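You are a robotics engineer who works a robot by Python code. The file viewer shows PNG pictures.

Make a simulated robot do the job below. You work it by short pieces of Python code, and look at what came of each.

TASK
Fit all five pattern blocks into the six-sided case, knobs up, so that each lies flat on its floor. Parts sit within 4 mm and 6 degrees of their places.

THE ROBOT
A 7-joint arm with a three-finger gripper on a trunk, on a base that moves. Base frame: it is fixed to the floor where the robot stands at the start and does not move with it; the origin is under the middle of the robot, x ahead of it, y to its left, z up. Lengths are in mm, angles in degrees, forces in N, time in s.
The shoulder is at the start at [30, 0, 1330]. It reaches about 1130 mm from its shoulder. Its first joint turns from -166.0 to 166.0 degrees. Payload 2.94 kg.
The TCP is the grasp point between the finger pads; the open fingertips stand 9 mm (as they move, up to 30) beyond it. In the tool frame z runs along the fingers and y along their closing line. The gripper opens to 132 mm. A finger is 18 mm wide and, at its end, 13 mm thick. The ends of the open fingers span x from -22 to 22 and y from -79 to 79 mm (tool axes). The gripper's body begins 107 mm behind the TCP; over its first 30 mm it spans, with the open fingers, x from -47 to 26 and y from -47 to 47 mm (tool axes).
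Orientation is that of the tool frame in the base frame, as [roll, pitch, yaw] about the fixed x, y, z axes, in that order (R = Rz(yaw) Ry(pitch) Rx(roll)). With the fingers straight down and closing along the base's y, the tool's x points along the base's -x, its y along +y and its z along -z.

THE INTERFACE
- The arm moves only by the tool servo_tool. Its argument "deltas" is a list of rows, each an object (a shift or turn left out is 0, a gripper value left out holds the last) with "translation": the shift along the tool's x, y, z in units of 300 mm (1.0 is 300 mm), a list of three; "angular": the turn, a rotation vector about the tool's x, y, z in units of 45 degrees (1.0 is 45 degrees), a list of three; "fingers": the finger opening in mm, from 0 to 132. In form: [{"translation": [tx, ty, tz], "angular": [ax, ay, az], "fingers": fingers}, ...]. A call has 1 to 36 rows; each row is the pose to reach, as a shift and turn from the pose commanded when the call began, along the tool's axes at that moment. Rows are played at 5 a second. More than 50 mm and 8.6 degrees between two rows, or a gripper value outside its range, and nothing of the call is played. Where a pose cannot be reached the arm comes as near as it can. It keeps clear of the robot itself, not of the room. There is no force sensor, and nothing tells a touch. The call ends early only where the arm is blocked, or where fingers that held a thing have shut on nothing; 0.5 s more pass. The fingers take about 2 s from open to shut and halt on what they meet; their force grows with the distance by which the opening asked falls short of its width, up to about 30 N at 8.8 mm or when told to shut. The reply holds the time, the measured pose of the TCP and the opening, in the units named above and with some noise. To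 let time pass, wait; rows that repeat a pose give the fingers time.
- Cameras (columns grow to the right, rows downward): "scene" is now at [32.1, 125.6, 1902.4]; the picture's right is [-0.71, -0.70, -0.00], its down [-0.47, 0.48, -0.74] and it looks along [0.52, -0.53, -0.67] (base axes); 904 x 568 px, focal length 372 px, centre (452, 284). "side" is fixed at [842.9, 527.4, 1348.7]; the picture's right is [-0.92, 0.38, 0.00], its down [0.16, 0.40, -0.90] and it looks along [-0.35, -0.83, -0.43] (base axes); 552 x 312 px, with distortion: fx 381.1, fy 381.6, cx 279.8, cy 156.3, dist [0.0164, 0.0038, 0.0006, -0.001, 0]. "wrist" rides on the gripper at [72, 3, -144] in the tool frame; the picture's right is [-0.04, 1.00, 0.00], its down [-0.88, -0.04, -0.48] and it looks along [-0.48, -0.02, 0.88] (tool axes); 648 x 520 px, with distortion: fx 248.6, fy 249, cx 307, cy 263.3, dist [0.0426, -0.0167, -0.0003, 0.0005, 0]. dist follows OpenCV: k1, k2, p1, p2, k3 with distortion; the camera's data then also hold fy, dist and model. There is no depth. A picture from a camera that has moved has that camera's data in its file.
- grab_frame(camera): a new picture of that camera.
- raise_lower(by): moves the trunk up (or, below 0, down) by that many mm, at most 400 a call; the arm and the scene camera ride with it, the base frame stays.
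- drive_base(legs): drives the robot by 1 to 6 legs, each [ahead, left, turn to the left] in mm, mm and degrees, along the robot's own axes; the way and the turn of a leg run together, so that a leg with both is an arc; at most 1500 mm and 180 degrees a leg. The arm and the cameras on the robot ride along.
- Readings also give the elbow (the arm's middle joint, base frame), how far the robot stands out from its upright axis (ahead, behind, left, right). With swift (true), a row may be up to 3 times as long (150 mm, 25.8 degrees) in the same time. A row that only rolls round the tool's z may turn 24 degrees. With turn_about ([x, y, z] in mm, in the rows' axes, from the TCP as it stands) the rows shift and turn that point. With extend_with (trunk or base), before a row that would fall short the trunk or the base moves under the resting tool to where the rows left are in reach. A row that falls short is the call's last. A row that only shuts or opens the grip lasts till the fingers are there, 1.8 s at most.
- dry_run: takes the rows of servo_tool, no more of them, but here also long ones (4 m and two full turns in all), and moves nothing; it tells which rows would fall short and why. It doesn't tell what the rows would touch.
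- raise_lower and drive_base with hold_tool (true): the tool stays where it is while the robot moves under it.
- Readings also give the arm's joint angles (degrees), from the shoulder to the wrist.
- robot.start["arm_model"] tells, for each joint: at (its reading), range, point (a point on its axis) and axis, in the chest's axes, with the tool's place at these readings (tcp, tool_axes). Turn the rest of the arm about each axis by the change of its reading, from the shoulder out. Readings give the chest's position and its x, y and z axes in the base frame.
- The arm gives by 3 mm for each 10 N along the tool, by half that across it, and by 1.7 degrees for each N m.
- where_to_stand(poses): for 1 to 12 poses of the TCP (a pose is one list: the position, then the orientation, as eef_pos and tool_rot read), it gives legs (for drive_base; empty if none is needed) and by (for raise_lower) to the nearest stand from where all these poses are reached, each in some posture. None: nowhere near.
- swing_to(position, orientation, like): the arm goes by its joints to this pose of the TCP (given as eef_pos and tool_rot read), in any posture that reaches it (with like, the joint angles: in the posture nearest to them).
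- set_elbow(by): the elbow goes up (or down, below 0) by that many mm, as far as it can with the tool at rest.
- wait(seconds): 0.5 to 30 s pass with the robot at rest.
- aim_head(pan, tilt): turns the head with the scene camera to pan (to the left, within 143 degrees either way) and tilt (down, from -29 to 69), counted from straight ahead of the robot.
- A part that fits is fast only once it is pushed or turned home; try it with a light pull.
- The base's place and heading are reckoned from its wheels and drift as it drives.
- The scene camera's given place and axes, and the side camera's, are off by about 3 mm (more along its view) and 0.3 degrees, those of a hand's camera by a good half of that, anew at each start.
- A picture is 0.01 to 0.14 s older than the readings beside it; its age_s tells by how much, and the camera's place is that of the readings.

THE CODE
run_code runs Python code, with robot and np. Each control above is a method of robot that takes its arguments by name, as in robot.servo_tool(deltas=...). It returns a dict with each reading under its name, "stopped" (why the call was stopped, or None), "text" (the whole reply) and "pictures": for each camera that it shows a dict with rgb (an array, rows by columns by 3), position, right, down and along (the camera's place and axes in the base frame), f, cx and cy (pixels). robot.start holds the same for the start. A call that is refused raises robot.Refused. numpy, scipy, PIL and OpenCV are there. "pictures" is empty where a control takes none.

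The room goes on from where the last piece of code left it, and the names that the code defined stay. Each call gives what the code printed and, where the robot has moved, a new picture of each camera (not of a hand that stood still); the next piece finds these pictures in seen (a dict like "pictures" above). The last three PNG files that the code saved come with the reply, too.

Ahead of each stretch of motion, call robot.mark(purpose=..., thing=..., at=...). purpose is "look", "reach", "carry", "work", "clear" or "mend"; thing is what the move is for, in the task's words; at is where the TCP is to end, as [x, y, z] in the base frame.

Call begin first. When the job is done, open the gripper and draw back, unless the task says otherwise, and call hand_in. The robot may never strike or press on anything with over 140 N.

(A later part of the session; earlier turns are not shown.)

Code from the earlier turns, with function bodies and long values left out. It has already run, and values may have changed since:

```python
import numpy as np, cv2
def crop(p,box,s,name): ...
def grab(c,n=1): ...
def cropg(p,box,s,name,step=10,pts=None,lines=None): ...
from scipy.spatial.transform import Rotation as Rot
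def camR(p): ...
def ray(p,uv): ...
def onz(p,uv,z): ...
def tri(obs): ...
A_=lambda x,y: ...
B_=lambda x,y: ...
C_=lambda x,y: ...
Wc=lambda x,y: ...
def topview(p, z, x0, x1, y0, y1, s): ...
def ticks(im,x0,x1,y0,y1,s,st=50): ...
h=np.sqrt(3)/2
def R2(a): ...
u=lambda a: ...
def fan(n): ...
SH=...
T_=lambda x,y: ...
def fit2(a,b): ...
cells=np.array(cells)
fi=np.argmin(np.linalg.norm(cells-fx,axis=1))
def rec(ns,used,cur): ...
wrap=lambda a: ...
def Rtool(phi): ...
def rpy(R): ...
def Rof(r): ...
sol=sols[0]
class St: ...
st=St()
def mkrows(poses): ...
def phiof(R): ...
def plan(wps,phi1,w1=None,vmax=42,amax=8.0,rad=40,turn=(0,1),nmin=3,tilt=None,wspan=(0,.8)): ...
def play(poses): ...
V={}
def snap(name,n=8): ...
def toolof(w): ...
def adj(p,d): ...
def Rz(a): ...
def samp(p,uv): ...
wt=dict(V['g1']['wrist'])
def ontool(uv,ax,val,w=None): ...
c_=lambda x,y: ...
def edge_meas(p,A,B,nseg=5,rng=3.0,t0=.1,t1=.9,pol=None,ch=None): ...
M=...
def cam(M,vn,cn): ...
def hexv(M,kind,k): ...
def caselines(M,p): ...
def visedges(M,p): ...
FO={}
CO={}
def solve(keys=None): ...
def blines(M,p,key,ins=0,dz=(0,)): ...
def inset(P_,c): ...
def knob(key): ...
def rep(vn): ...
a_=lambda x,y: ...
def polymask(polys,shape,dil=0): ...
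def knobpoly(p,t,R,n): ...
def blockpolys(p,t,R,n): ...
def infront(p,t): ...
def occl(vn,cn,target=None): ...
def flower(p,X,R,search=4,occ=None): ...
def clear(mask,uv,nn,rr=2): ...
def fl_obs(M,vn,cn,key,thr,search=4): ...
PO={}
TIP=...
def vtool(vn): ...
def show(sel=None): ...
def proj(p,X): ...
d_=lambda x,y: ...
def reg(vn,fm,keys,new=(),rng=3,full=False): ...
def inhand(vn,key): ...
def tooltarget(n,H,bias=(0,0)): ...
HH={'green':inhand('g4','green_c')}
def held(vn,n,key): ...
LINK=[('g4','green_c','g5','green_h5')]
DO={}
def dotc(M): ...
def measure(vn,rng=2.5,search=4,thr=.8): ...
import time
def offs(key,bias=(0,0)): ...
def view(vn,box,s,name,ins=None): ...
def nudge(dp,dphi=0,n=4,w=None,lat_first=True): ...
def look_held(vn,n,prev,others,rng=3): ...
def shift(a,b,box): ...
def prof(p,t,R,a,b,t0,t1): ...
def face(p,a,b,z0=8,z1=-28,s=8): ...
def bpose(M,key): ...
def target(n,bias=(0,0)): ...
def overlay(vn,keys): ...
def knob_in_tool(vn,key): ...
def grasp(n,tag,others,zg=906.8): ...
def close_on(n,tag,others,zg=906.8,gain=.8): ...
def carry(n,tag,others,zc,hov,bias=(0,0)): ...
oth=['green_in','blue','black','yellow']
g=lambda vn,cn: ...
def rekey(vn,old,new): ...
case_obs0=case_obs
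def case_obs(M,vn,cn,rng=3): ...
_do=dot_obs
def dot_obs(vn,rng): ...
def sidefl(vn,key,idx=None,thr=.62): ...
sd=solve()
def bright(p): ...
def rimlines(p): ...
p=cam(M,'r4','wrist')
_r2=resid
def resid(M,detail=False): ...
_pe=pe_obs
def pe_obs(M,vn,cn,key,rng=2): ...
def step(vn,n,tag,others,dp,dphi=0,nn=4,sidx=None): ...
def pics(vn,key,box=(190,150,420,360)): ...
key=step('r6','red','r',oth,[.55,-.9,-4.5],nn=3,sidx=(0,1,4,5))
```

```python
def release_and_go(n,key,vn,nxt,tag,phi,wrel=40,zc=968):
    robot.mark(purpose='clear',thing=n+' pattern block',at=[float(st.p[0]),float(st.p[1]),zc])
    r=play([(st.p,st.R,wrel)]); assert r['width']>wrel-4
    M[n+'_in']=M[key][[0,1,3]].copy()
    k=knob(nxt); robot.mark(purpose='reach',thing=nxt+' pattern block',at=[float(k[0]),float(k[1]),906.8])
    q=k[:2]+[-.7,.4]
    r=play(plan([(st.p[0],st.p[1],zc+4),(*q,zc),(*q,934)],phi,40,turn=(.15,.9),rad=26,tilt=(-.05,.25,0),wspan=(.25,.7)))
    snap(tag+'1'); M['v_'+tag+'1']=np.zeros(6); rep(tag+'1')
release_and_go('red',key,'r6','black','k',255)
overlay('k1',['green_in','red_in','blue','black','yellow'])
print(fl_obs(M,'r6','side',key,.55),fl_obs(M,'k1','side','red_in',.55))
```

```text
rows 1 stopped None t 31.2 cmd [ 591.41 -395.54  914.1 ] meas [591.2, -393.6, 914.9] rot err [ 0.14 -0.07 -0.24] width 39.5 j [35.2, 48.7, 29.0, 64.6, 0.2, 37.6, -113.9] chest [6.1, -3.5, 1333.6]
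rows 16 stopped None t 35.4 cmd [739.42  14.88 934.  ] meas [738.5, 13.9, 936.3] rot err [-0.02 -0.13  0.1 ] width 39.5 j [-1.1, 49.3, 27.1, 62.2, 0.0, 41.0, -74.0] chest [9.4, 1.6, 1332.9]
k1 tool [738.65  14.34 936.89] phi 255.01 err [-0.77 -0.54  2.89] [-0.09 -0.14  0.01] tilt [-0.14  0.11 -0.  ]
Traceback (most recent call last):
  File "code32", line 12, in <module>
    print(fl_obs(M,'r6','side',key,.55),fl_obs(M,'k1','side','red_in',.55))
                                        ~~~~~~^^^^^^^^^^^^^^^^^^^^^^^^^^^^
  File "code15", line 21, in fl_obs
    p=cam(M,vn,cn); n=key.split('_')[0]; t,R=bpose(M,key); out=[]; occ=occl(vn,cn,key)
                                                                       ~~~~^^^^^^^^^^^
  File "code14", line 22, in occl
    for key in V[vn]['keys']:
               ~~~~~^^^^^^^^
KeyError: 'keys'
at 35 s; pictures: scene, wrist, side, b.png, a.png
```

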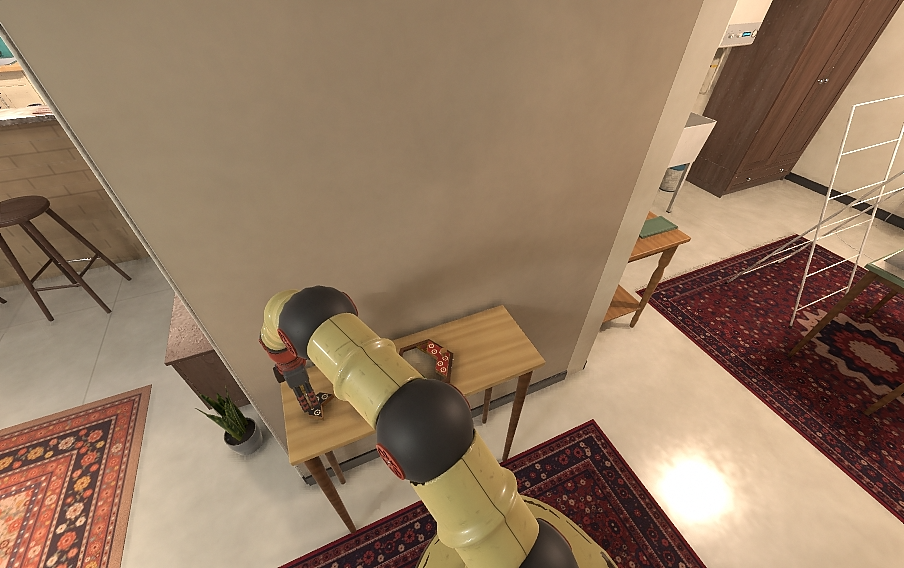

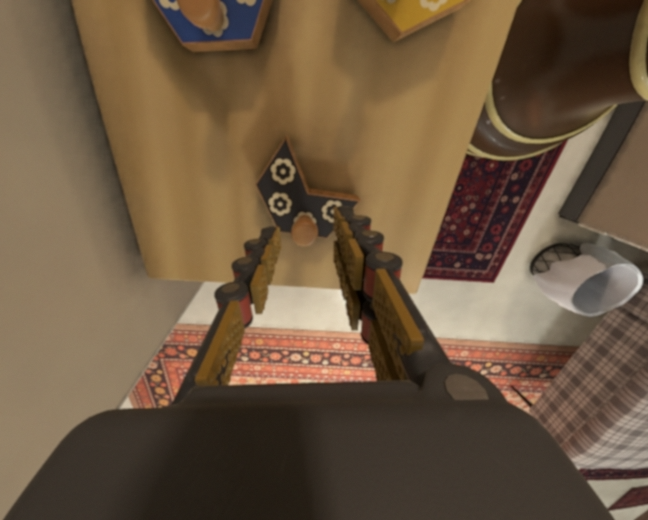

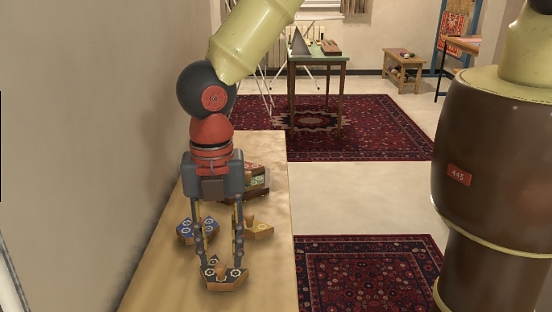

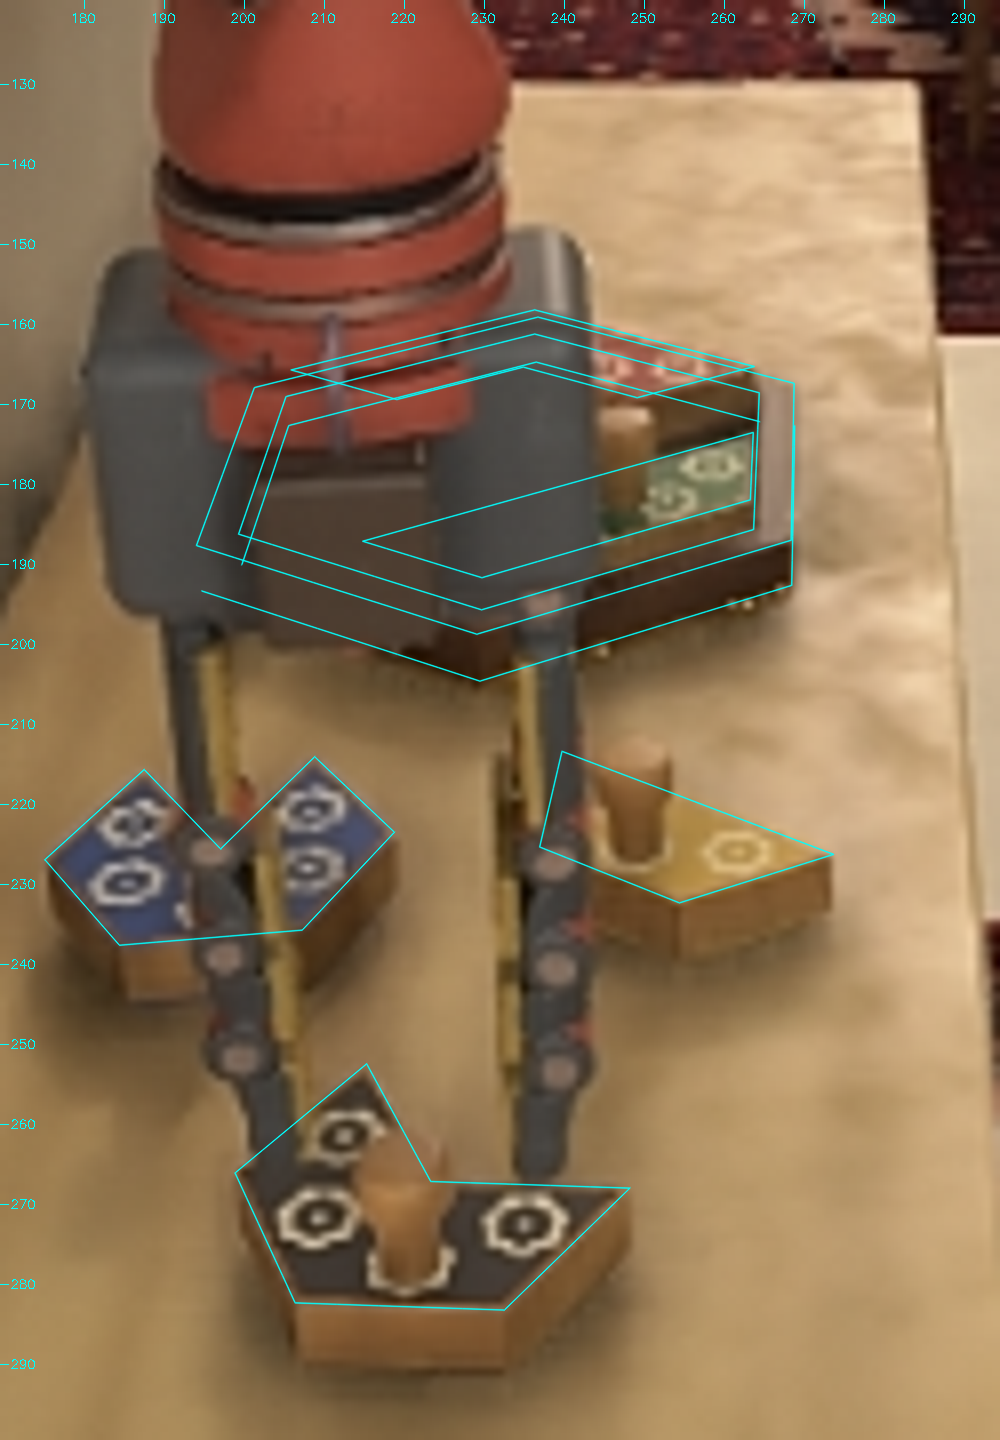

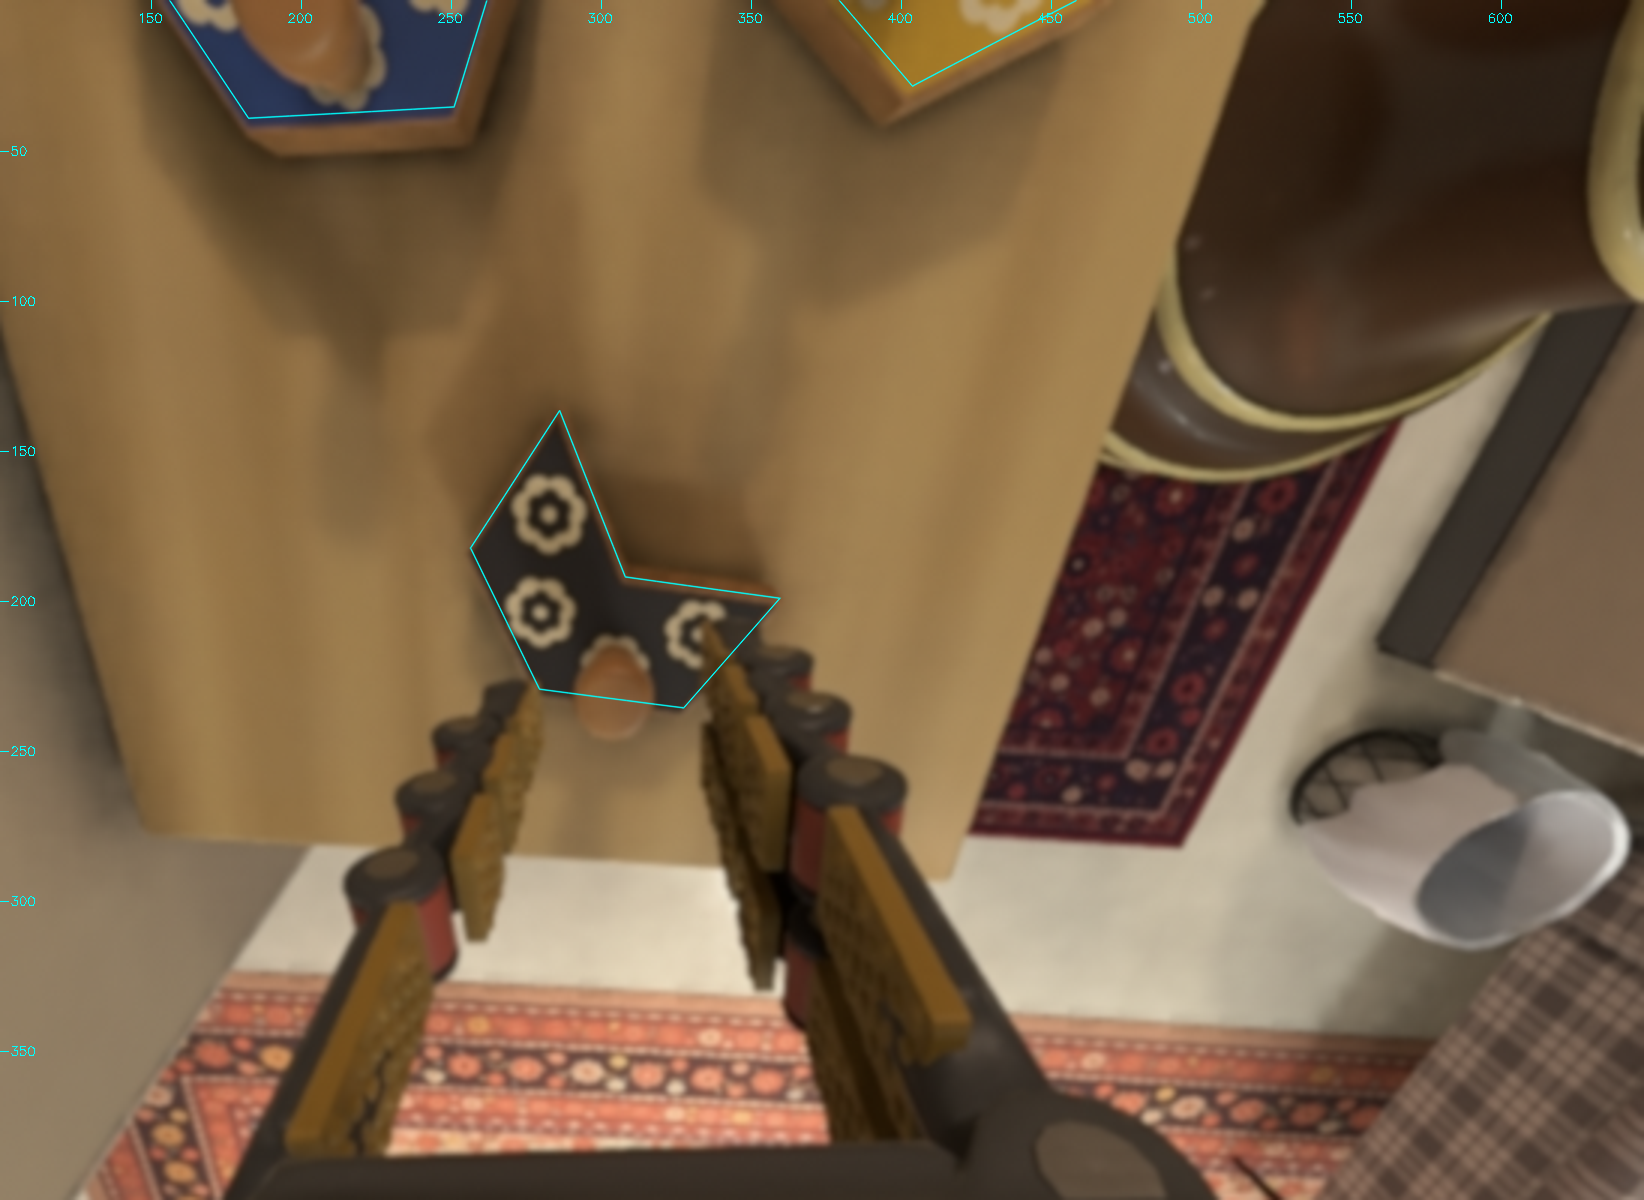

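```python
CI={n:i for i,n in enumerate(['green','red','black','blue','yellow'])}; M['pi']=np.array([1.8,1.8,1.9,1.3,1.6])
ONLY=None
def resid(M,detail=False):
    r={}; cs={}; ts={}; ok=lambda vn:ONLY is None or vn in ONLY
    def C(vn,cn):
        if (vn,cn) not in cs: cs[vn,cn]=cam(M,vn,cn)
        return cs[vn,cn]
    def T(vn):
        if vn not in ts: ts[vn]=toolof(adj(V[vn]['wrist'],M['v_'+vn]))
        return ts[vn]
    for (vn,cn,key),o in FO.items():
        if not o or not ok(vn): continue
        t,R=bpose(M,key); c=SH[key.split('_')[0]]['cells'][[x[0] for x in o]]*M['s']
        r['f',vn,cn,key]=((proj(C(vn,cn),t+np.c_[c,0*c[:,0]]@R.T)-[x[1] for x in o])/{'wrist':.12,'side':.14,'scene':.25}[cn]).ravel()
    HV={kd:np.array([hexv(M,kd,k) for k in range(7)]) for kd in('it','ib','ot')}
    for (vn,cn),o in CO.items():
        if not o or not ok(vn): continue
        X=np.array([HV[x[0]][x[1]]*(1-x[2])+HV[x[0]][x[1]+1]*x[2] for x in o])
        r['c',vn,cn]=((proj(C(vn,cn),X)-[x[3] for x in o])*[x[4] for x in o]).sum(1)/np.array([.8 if x[0]=='ib' else .45 for x in o])
    for (vn,cn,key),o in PO.items():
        if not o or not ok(vn): continue
        n=key.split('_')[0]; t,R=bpose(M,key); c=np.array([x[0] for x in o])*M['s']+np.array([x[1] for x in o])*M['pi'][CI[n]]
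        r['p',vn,cn,key]=((proj(C(vn,cn),t+np.c_[c,0*c[:,0]]@R.T)-[x[2] for x in o])*[x[3] for x in o]).sum(1)/{'yellow':.7,'black':.5,'blue':.4}.get(n,.25)
    for vn,o in DO.items():
        if o and ok(vn): r['d',vn]=((proj(C(vn,'wrist'),dotc(M)+np.array([np.r_[u(x[0])*M['dot'][3],0] for x in o]))-[x[1] for x in o])*[x[2] for x in o]).sum(1)/.3
    def ih(vn,key):
        pt,Rt=T(vn); t,R=bpose(M,key); t=t+R@np.r_[SH[key.split('_')[0]]['knob']*M['s'],0]; return Rt.T@(t-pt),Rt.T@R
    for a,ka,b,kb in LINK:
        if ok(a) or ok(b):
            A,B=ih(a,ka),ih(b,kb); r['l',b,kb]=np.r_[(A[0]-B[0])/.2,Rot.from_matrix(A[1]@B[1].T).as_rotvec(degrees=True)/.25]
    sg=lambda a,b:np.array([a]*3+[b]*3)
    for k in M:
        if k.startswith('v_') and ok(k[2:]): r[k]=np.r_[M[k]/sg(.7,.06),(T(k[2:])[0]-V[k[2:]]['r']['eef_pos'])/1.1]
    r['he']=M['he']/sg(1.3,.2); r['side']=M['side']/np.array([3,3,5,.3,.3,.3]); r['scene']=M['scene']/np.array([3,3,5,.3,.3,.3])
    r['tip']=np.r_[(proj(adj(wt,M['he']),[np.r_[x[1],M['tip']] for x in TIP])-[x[0] for x in TIP]).ravel()/.8,(M['tip']-29)/1.0]
    r['pri']=np.r_[(M['dot']-[0,0,0,9])/[.7,.7,2,3],(M['rise']-9.7)/.5,M['cz'][2]-16.3,(M['pi']-1.7)/.5]
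    return r if detail else np.concatenate(list(r.values()))
solve0=solve
def solve(keys=None):
    global ONLY
    if keys and all(k.startswith('v_') or k.split('_')[0] in SH for k in keys):
        ONLY={k[2:] for k in keys if k.startswith('v_')}|{k[0] for D in(FO,PO) for k,o in D.items() if o and k[2] in keys}
    try: return solve0(keys)
    finally: ONLY=None
def grasp(n,tag,others,zg=906.8):
    v1,v2=tag+'1',tag+'2'
    reg(v1,'open',[n]+others,[n]); pt,Rt=vtool(v1); k=knob(n); e=pt-st.p; e=.5*e+.5*np.array([.4,-.3,1.6]); d=np.r_[k[:2],zg]-e-st.p; print('to go',d)
    assert np.linalg.norm(d[:2])<4 and len(FO[v1,'wrist',n])>=1
    robot.mark(purpose='reach',thing=n+' pattern block',at=[float(k[0]),float(k[1]),zg])
    r=play(nudge(d,n=4)); assert r['stopped'] is None
    snap(v2); reg(v2,'open',[n]+others,[]); kt=knob_in_tool(v2,n); print('knob in tool',kt)
    rr=resid(M,True); e=np.concatenate([rr.get((x,v2,'wrist',n),[]) for x in 'fp'])
    assert len(e)>=5 and np.median(abs(e))<4 and np.abs(kt[:2]).max()<4, 'check'
    close_on(n,tag,others,zg)
oth=['green_in','red_in','blue','yellow']
grasp('black','k',oth)
view('k3',(200,100,420,290),6,'a.png')
```

```text
{('f', 'k1', 'wrist', 'black'): (4, 0.37), ('p', 'k1', 'wrist', 'black'): (7, 0.86), ('p', 'k1', 'wrist', 'blue'): (4, 0.56), ('p', 'k1', 'wrist', 'yellow'): (2, 0.32), 'v_k1': (9, 0.84)}
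to go [  1.5    0.65 -29.14]
rows 4 stopped None t 36.6 cmd [740.92  15.54 904.86] meas [740.5, 15.5, 906.6] rot err [ 0.01 -0.03  0.1 ] width 39.5 j [-1.1, 52.7, 27.1, 60.0, 0.0, 39.9, -73.9] chest [9.7, 1.5, 1332.9]
{('f', 'k2', 'wrist', 'black'): (4, 0.51), ('p', 'k2', 'wrist', 'black'): (6, 0.83), ('p', 'k2', 'wrist', 'blue'): (2, 0.15), 'v_k2': (9, 0.97)}
knob in tool [-1.47  0.4  37.43]
err before [-0.63 -2.36  1.63] to go [-0.06  1.39  0.31]
rows 1 stopped None t 37.8 cmd [740.92  15.54 904.86] meas [740.4, 14.2, 905.6] rot err [-0.12 -0.1   0.1 ] width 20.1 j [-1.1, 52.8, 27.1, 60.0, -0.2, 39.9, -73.9] chest [9.6, 1.6, 1332.9]
{('f', 'k3', 'wrist', 'black_c'): (4, 0.18), ('p', 'k3', 'wrist', 'black_c'): (7, 0.74), ('p', 'k3', 'wrist', 'blue'): (2, 0.18), 'v_k3': (9, 0.57)}
held [-2.09 -0.12 37.32] [ 0.81  0.15 -0.34] err after [-0.29 -2.68  1.53]
at 38 s; pictures: scene, wrist, side, a.png
```

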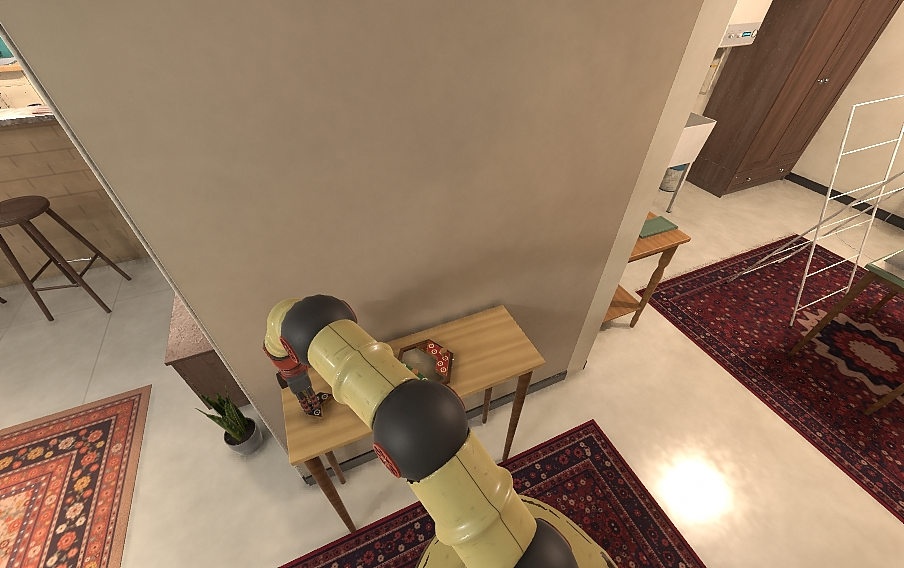

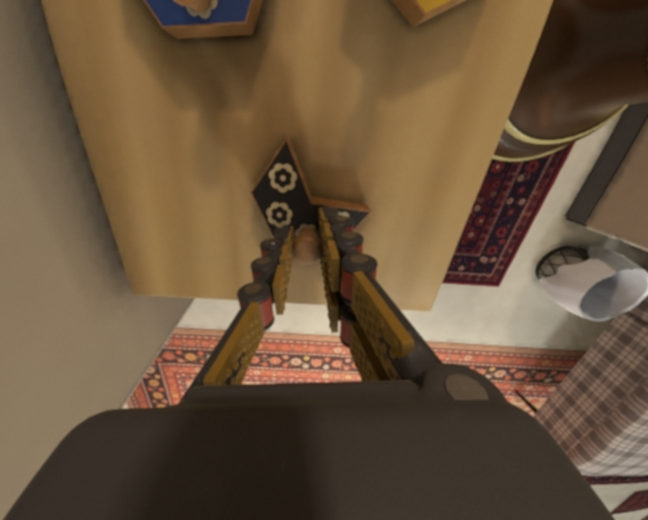

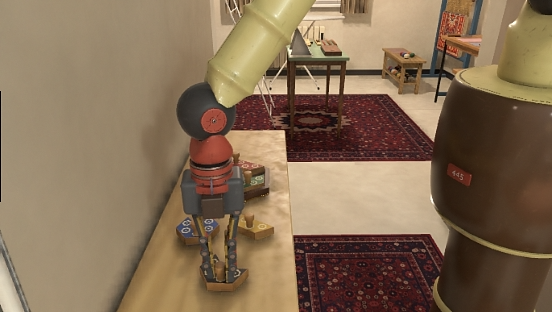

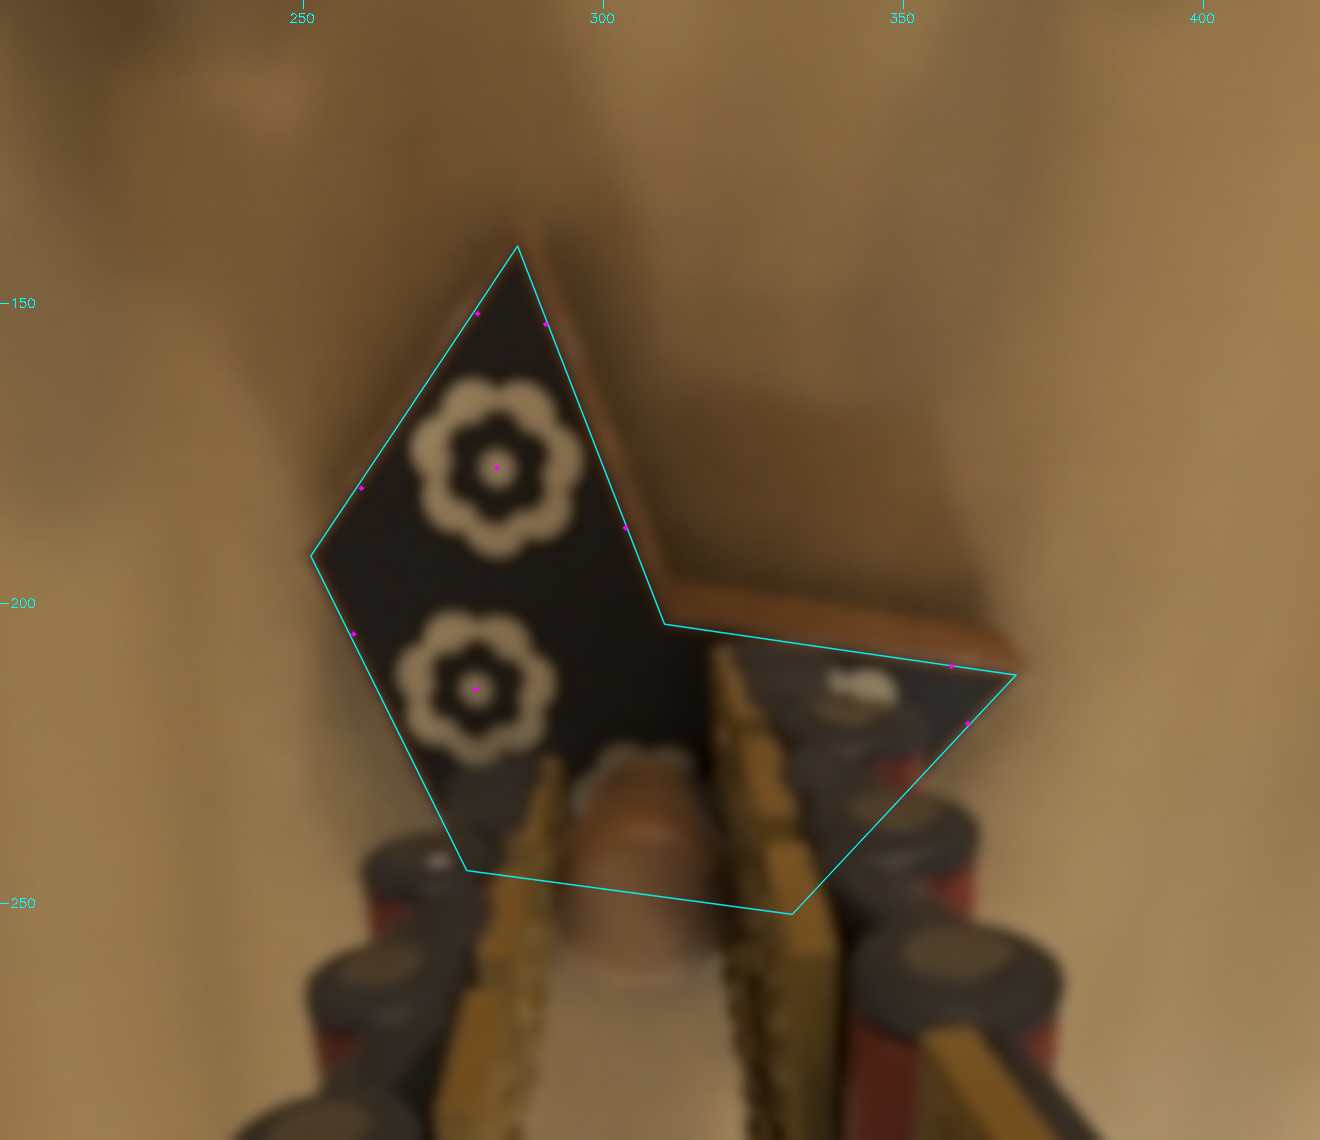

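```python
key,o=carry('black','k',oth,975,22,bias=(-.5,-.2))
reg('k4','shut',[key]+oth,[key,'red_in'],rng=2)
print(fl_obs(M,'k4','side',key,.5)); print(fl_obs(M,'k4','side','red_in',.5),FO['r6','side','red_hr6'])
print(offs(key),offs('red_in'))
view('k4',(120,20,480,340),4,'a.png')
p=cam(M,'k4','side');cropg(p,(185,125,285,210),12,'b.png',lines=blines(M,p,key,.7))
```

```text
place [ 682.55 -307.27  916.18] 229.38297395065453
rows 13 stopped None t 41.6 cmd [ 681.85 -306.97  936.68] meas [682.7, -306.4, 935.9] rot err [-0.13 -0.4   0.22] width 20.1 j [25.3, 51.2, 26.1, 59.8, 0.2, 42.4, -75.1] chest [7.9, -1.9, 1334.1]
{('f', 'k4', 'wrist', 'black_hk4'): (4, 0.24), ('f', 'k4', 'wrist', 'green_in'): (6, 2.04), ('f', 'k4', 'wrist', 'red_in'): (6, 1.76), ('f', 'k4', 'wrist', 'blue'): (4, 0.66), ('f', 'k4', 'wrist', 'yellow'): (4, 1.45), ('c', 'k4', 'wrist'): (26, 0.31), ('p', 'k4', 'wrist', 'black_hk4'): (7, 1.0), ('p', 'k4', 'wrist', 'green_in'): (10, 1.23), ('p', 'k4', 'wrist', 'red_in'): (11, 0.85), ('d', 'k4'): (12, 1.52), ('l', 'k4', 'black_hk4'): (6, 0.2), 'v_k4': (9, 0.72)}
k4 offset from place [-0.59 -0.02 19.54] [ 0.17 -0.24  0.35] tool-cmd [ 0.49 -0.25 -0.88] [-0.06 -0.19  0.24]
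{('f', 'k4', 'wrist', 'black_hk4'): (4, 0.24), ('f', 'k4', 'wrist', 'green_in'): (6, 0.79), ('f', 'k4', 'wrist', 'red_in'): (6, 0.74), ('f', 'k4', 'wrist', 'blue'): (4, 0.81), ('f', 'k4', 'wrist', 'yellow'): (4, 1.62), ('c', 'k4', 'wrist'): (26, 0.61), ('p', 'k4', 'wrist', 'black_hk4'): (7, 1.0), ('p', 'k4', 'wrist', 'green_in'): (10, 1.22), ('p', 'k4', 'wrist', 'red_in'): (11, 0.72), ('d', 'k4'): (12, 1.05), ('l', 'k4', 'black_hk4'): (6, 0.2), 'v_k4': (9, 0.51)}
[(3, array([220.54, 175.53]), 0.6448245644569397)]
[(1, array([225.07, 165.69]), 0.7523507475852966), (2, array([230.67, 161.83]), 0.6440833210945129), (3, array([240.62, 161.75]), 0.6278828382492065), (4, array([244.78, 165.65]), 0.7566030025482178), (5, array([254.52, 165.64]), 0.7174515724182129)] [(0, array([215.23, 165.71]), 0.7399105429649353), (1, array([225.01, 165.7 ]), 0.6207547783851624), (5, array([254.53, 165.63]), 0.6648767590522766)]
(array([-0.77, -0.17, 19.7 ]), array([ 0.15, -0.3 ,  0.3 ])) (array([-1.09, -0.68,  0.  ]), array([ 0.  ,  0.  , -0.05]))
at 42 s; pictures: scene, wrist, side, a.png, b.png
```

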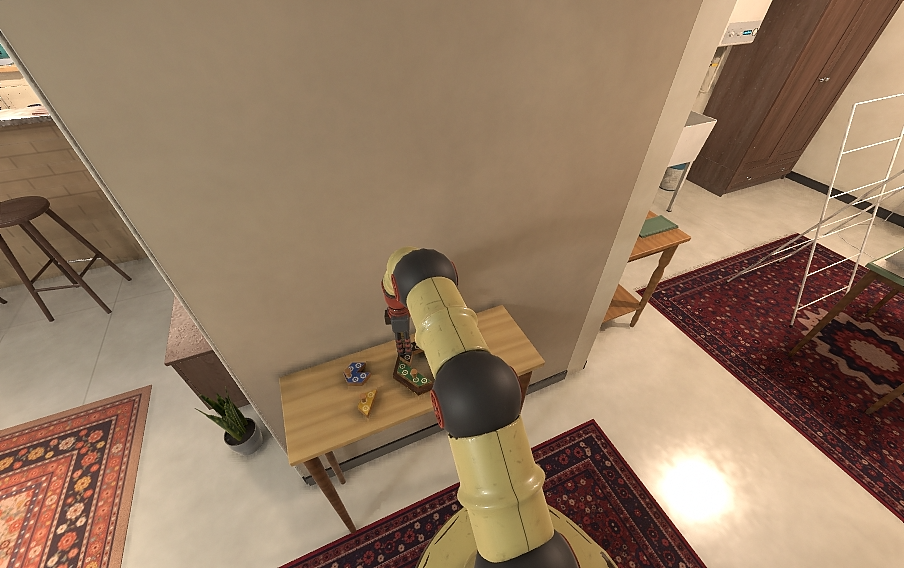

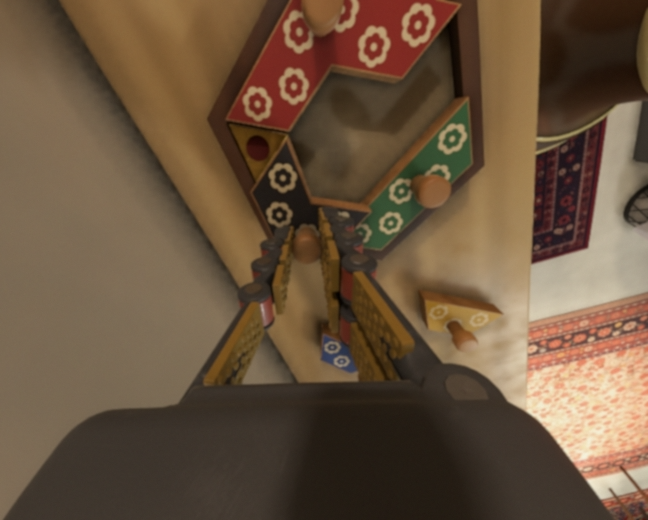

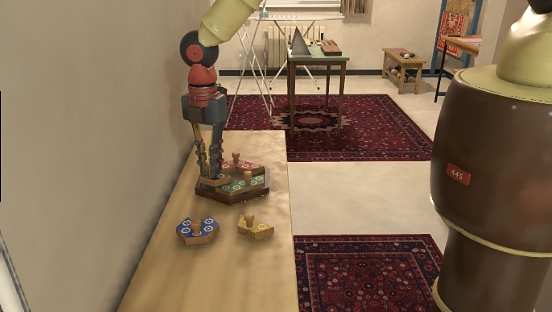

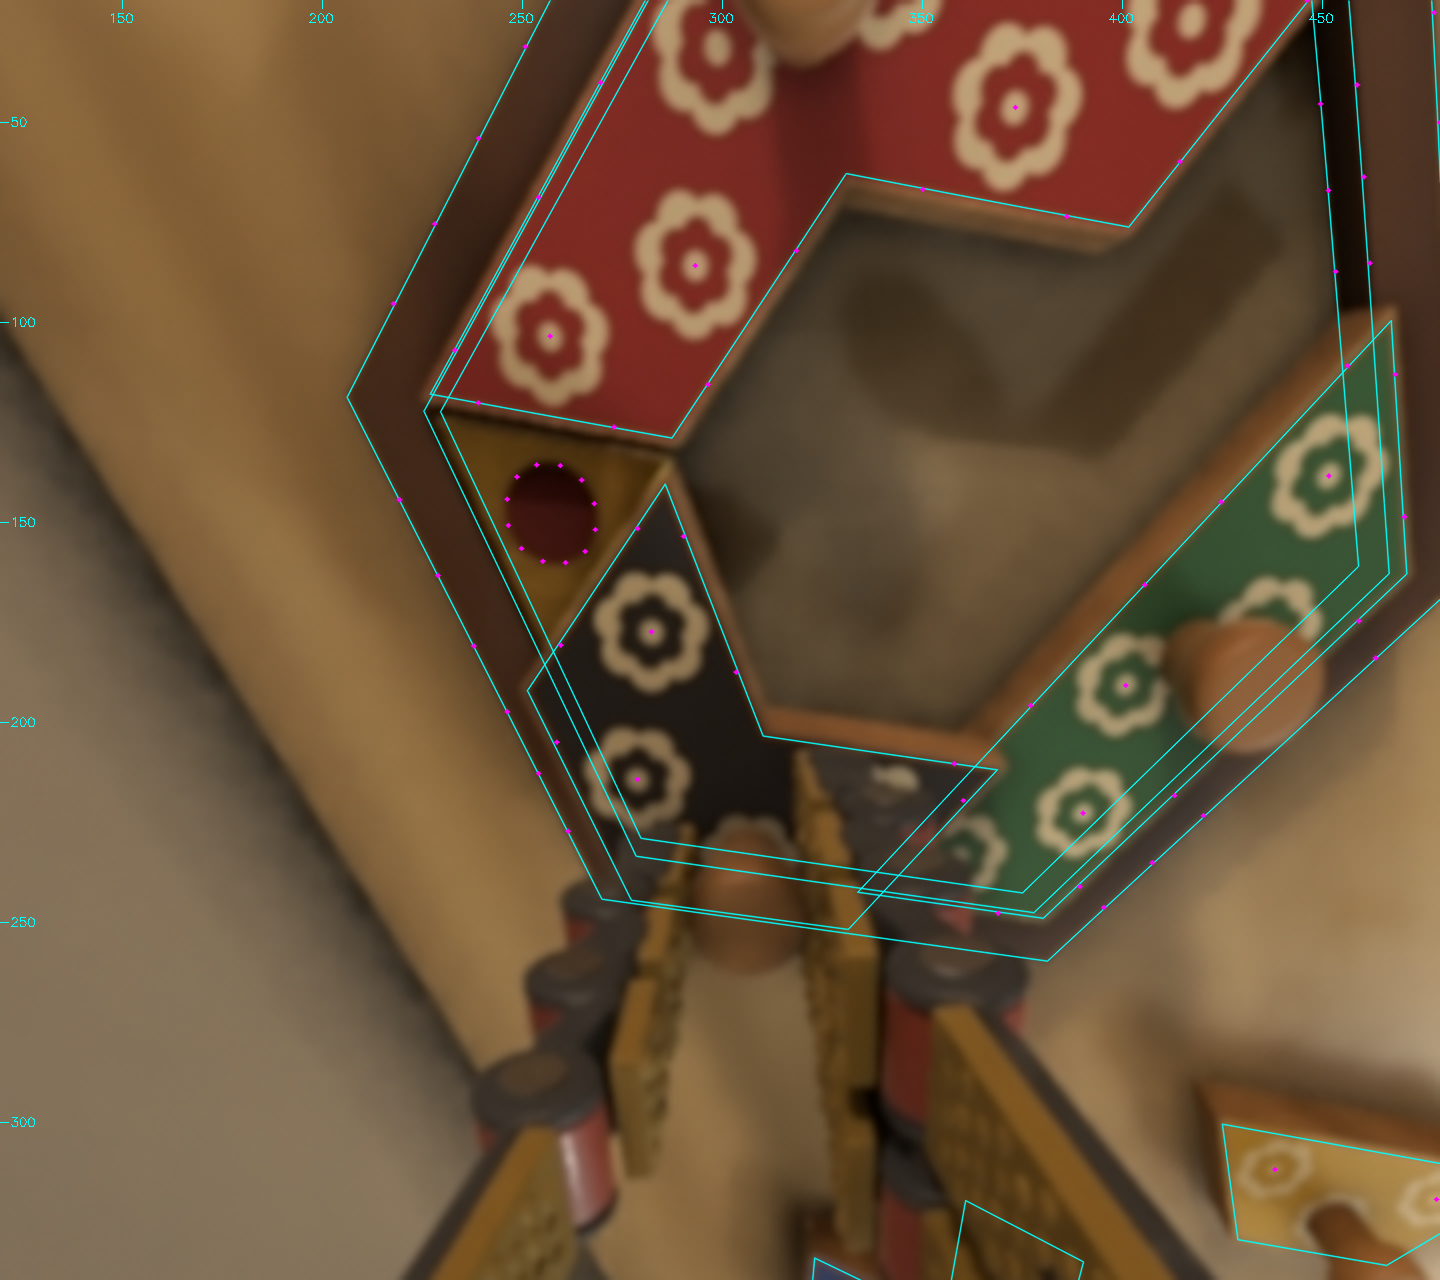

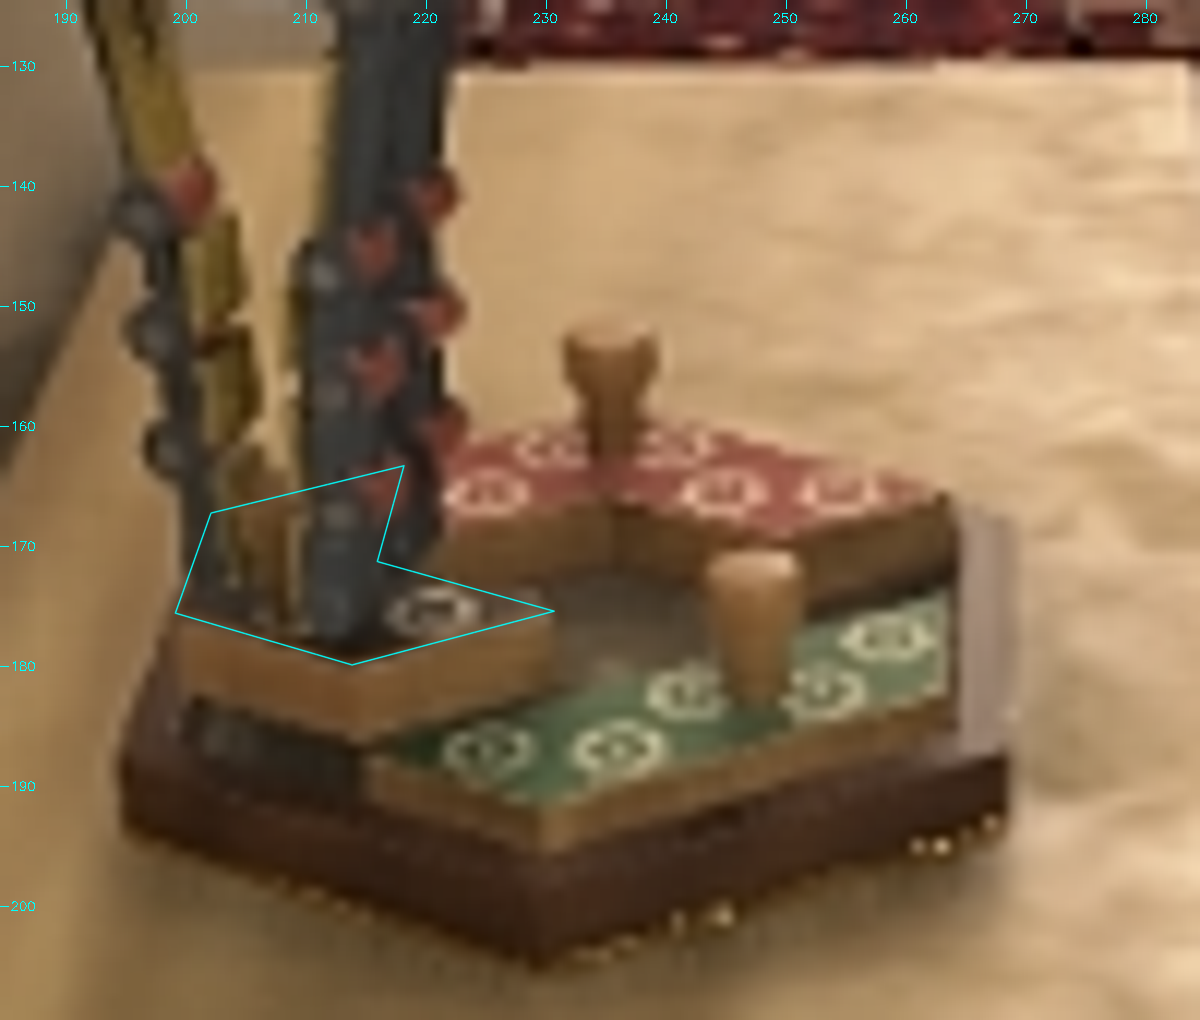

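```python
rekey('r6','red_hr6','red_in'); sidefl('k4','red_in',(1,4,5)); sidefl('k4',key,(3,)); sidefl('k3','black_c',(3,))
t0=time.time(); sd=solve(); print(time.time()-t0)
for k in('he','s','ztop','rise','case','cz','ca','dot','pi',key,'v_k4'): print(k,M[k],sd[k])
HH['black']=inhand('k3','black_c')
for k in(key,'green_in','red_in'): print(k,offs(k))
show('k4'); print(vtool('k4')[0]-st.p)
WI=.6
def unit_edges(n):
    P_=SH[n]['poly']; out=[]
    for a,b in zip(P_,np.roll(P_,-1,0)):
        L=int(round(np.linalg.norm(b-a))); d=(b-a)/L
        out+=[(a+d*j,a+d*(j+1),np.array([d[1],-d[0]])) for j in range(L)]
    return out
def disp(key,q,dz=0):
    """shift of the block's point that belongs at lattice point q (case axes, units of s)"""
    n=key.split('_')[0]; k,t=sol[n]; loc=np.r_[R2(-60*k)@(q-t)*M['s'],-dz]; tb,Rb=bpose(M,key); tt,Rt=target(n)
    return R2(-M['case'][2])@((tb+Rb@loc)-(tt+Rt@loc))[:2]
def gaps(key,placed,d=(0,0,0)):
    n=key.split('_')[0]; k,t=sol[n]; out=[]; kq=R2(60*k)@SH[n]['knob']+t
    for a,b,no in unit_edges(n):
        a,b,no=R2(60*k)@a+t,R2(60*k)@b+t,R2(60*k)@no; c=(a+b)/2+no*h/3; i=np.linalg.norm(cells-c,axis=1).argmin(); who=None
        if np.linalg.norm(cells[i]-c)>.01: who='wall'
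        elif i==fi: who='tri'
        else:
            for pk in placed:
                m=pk.split('_')[0]
                if np.linalg.norm(SH[m]['cells']@R2(60*sol[m][0]).T+sol[m][1]-c,axis=1).min()<.01: who=pk
        if who is None: continue
        for q in(a,b):
            mine=disp(key,q,18)+R2(-M['case'][2])@np.array(d[:2])+np.radians(d[2])*(R2(90)@(q-kq))*M['s']
            base={'wall':M['ca'][0]-2*h*M['s'][0],'tri':WI}.get(who)
            if base is None: base=WI+disp(who,q)@no
            out.append((who,int(round(np.degrees(np.arctan2(no[1],no[0])))),float(WI+base-mine@no)))
    return out
def gsum(key,placed,d=(0,0,0)):
    o={}
    for w,a,g_ in gaps(key,placed,d): o[w,a]=round(min(o.get((w,a),9),g_),2)
    return o
from scipy.optimize import minimize
def best(key,placed):
    f=lambda d:np.log(np.sum(np.exp(-3*np.array([g_[2] for g_ in gaps(key,placed,d)]))))+.15*np.sum((offs(key)[0][:2]+d[:2])**2)
    return minimize(f,np.zeros(3)).x
pl_=['green_in','red_in']
print(gsum(key,pl_)); d=best(key,pl_); print(d,gsum(key,pl_,d)); print(gsum('red_in',[]),gsum('green_in',[]))
p=cam(M,'k4','wrist'); t,R=bpose(M,'red_in')
print(prof(p,t,R,(1.5,h),(.5,h),.1,.3).T.round(1)); print(prof(p,t,R,(0,2*h),(-1,2*h),.1,.3).T.round(1))
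```

```text
17.440147638320923
he [ 0.56 -1.26  0.03 -0.38 -0.17 -0.07] [0.22 0.44 0.85 0.03 0.04 0.05]
s [46.03] [0.05]
ztop [868.91] [0.97]
rise [9.8] [0.17]
case [ 618.11 -328.73    8.48] [0.23 0.23 0.07]
cz [868.91  11.16  16.3 ] [0.98 0.2  1.  ]
ca [80.45 92.27] [0.09 0.1 ]
dot [-0.01  0.16  0.91  8.77] [0.09 0.08 0.1  0.02]
pi [1.72 1.86 2.1  1.17 1.84] [0.04 0.03 0.07 0.08 0.26]
black_hk4 [ 663.08 -322.19  898.37  248.91    0.11   -0.29] [0.27 0.26 1.01 0.18 0.26 0.25]
v_k4 [ 0.18  0.21  0.11 -0.01  0.07 -0.  ] [0.28 0.25 0.21 0.04 0.05 0.03]
black_hk4 (array([-0.68, -0.09, 19.79]), array([ 0.11, -0.29,  0.43]))
green_in (array([-0.53, -0.31,  0.  ]), array([0.  , 0.  , 0.11]))
red_in (array([-0.86, -0.69,  0.  ]), array([ 0.  ,  0.  , -0.01]))
{('f', 'k4', 'wrist', 'black_hk4'): (4, 0.39), ('f', 'k4', 'wrist', 'green_in'): (6, 0.62), ('f', 'k4', 'wrist', 'red_in'): (6, 0.68), ('f', 'k4', 'wrist', 'blue'): (4, 0.64), ('f', 'k4', 'wrist', 'yellow'): (4, 0.75), ('f', 'k4', 'side', 'red_in'): (6, 0.6), ('f', 'k4', 'side', 'black_hk4'): (2, 0.47), ('c', 'k4', 'wrist'): (26, 0.32), ('p', 'k4', 'wrist', 'black_hk4'): (7, 0.57), ('p', 'k4', 'wrist', 'green_in'): (10, 1.03), ('p', 'k4', 'wrist', 'red_in'): (11, 0.73), ('d', 'k4'): (12, 1.09), ('l', 'k4', 'black_hk4'): (6, 0.15), 'v_k4': (9, 0.48)}
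[ 0.71 -0.04 -0.95]
{('tri', -90): 0.89, ('wall', -30): 1.5, ('wall', 30): 1.64, ('green_in', 90): 1.1}
[-0.09 -0.09 -0.41] {('tri', -90): 1.14, ('wall', -30): 1.88, ('wall', 30): 1.93, ('green_in', 90): 1.1}
{('wall', -90): 0.75, ('tri', 30): 2.3, ('wall', -150): 0.21} {('wall', 30): 1.82, ('wall', 90): 1.43, ('wall', 150): 0.93}
[[ -3.   -2.5  -2.   -1.5  -1.   -0.5   0.    0.5   1.    1.5   2.    2.5   3.    3.5   4.    4.5   5. ]
 [ 58.3  56.1  54.5  54.2  57.9  69.1  87.5 106.9 121.1 125.6 122.9 119.1 118.7 119.9 120.6 121.3 121.3]
 [ 49.5  47.6  46.   44.6  45.7  52.1  63.3  73.9  77.6  71.5  59.1  47.7  42.   40.7  40.4  40.5  40.6]
 [ 36.8  35.6  34.1  32.2  31.5  34.5  41.9  49.5  52.3  48.1  39.9  33.2  31.1  31.8  32.5  33.   33. ]]
[[ -3.   -2.5  -2.   -1.5  -1.   -0.5   0.    0.5   1.    1.5   2.    2.5   3.    3.5   4.    4.5   5. ]
 [ 67.6  66.   64.3  62.6  61.7  63.3  73.5  92.5 113.8 126.1 128.4 126.6 126.5 127.9 128.8 129.1 129.2]
 [ 55.2  54.3  53.   51.8  50.3  49.8  54.3  64.7  74.   73.5  63.2  51.8  45.3  43.6  43.1  43.1  43.3]
 [ 39.9  39.3  38.4  37.5  35.7  34.1  36.4  44.1  51.6  51.6  44.4  37.   34.   34.2  34.8  35.   35.1]]
at 42 s; pictures: none, as the robot has not moved
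```

```python
WI=.5
robot.mark(purpose='carry',thing='black pattern block',at=(st.p+[1,0,-20.5]).tolist())
key=step('k5','black','k',oth,[0,-.25,-10],dphi=-.45,sidx=(3,)); pics('k5',key,(190,100,420,300))
print(gsum(key,pl_)); d=best(key,pl_); print(d,gsum(key,pl_,d))
```

```text
rows 4 stopped None t 42.8 cmd [ 681.85 -307.22  926.68] meas [681.2, -307.2, 928.9] rot err [ 0.15 -0.38  0.17] width 20.1 j [25.3, 52.0, 26.1, 59.4, 0.2, 42.1, -74.7] chest [8.0, -1.9, 1334.1]
{('f', 'k5', 'wrist', 'black_hk5'): (4, 0.34), ('f', 'k5', 'wrist', 'green_in'): (6, 0.74), ('f', 'k5', 'wrist', 'red_in'): (4, 0.8), ('f', 'k5', 'wrist', 'blue'): (4, 0.76), ('f', 'k5', 'wrist', 'yellow'): (4, 0.67), ('c', 'k5', 'wrist'): (25, 0.35), ('p', 'k5', 'wrist', 'black_hk5'): (7, 0.69), ('p', 'k5', 'wrist', 'green_in'): (10, 0.96), ('p', 'k5', 'wrist', 'red_in'): (11, 0.8), ('d', 'k5'): (12, 1.27), ('l', 'k5', 'black_hk5'): (6, 0.16), 'v_k5': (9, 0.64)}
k5 offset from place [-1.4  -0.26 12.5 ] [ 0.17 -0.23 -0.1 ] tool-cmd [-0.01  0.02  1.77] [-0.   -0.17  0.18]
with side (array([-1.4 , -0.26, 12.5 ]), array([ 0.17, -0.23, -0.1 ])) [-0.01  0.02  1.77]
in hand [(0, array([282.42, 177.45])), (1, array([278.86, 214.34]))] [(0, array([282.31, 177.44])), (1, array([278.83, 214.36]))]
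{('tri', -90): 0.99, ('wall', -30): 2.38, ('wall', 30): 2.35, ('green_in', 90): 0.77}
[0.72 0.07 0.12] {('tri', -90): 0.94, ('wall', -30): 1.71, ('wall', 30): 1.77, ('green_in', 90): 0.9}
at 43 s; pictures: scene, wrist, side, a.png, b.png
```

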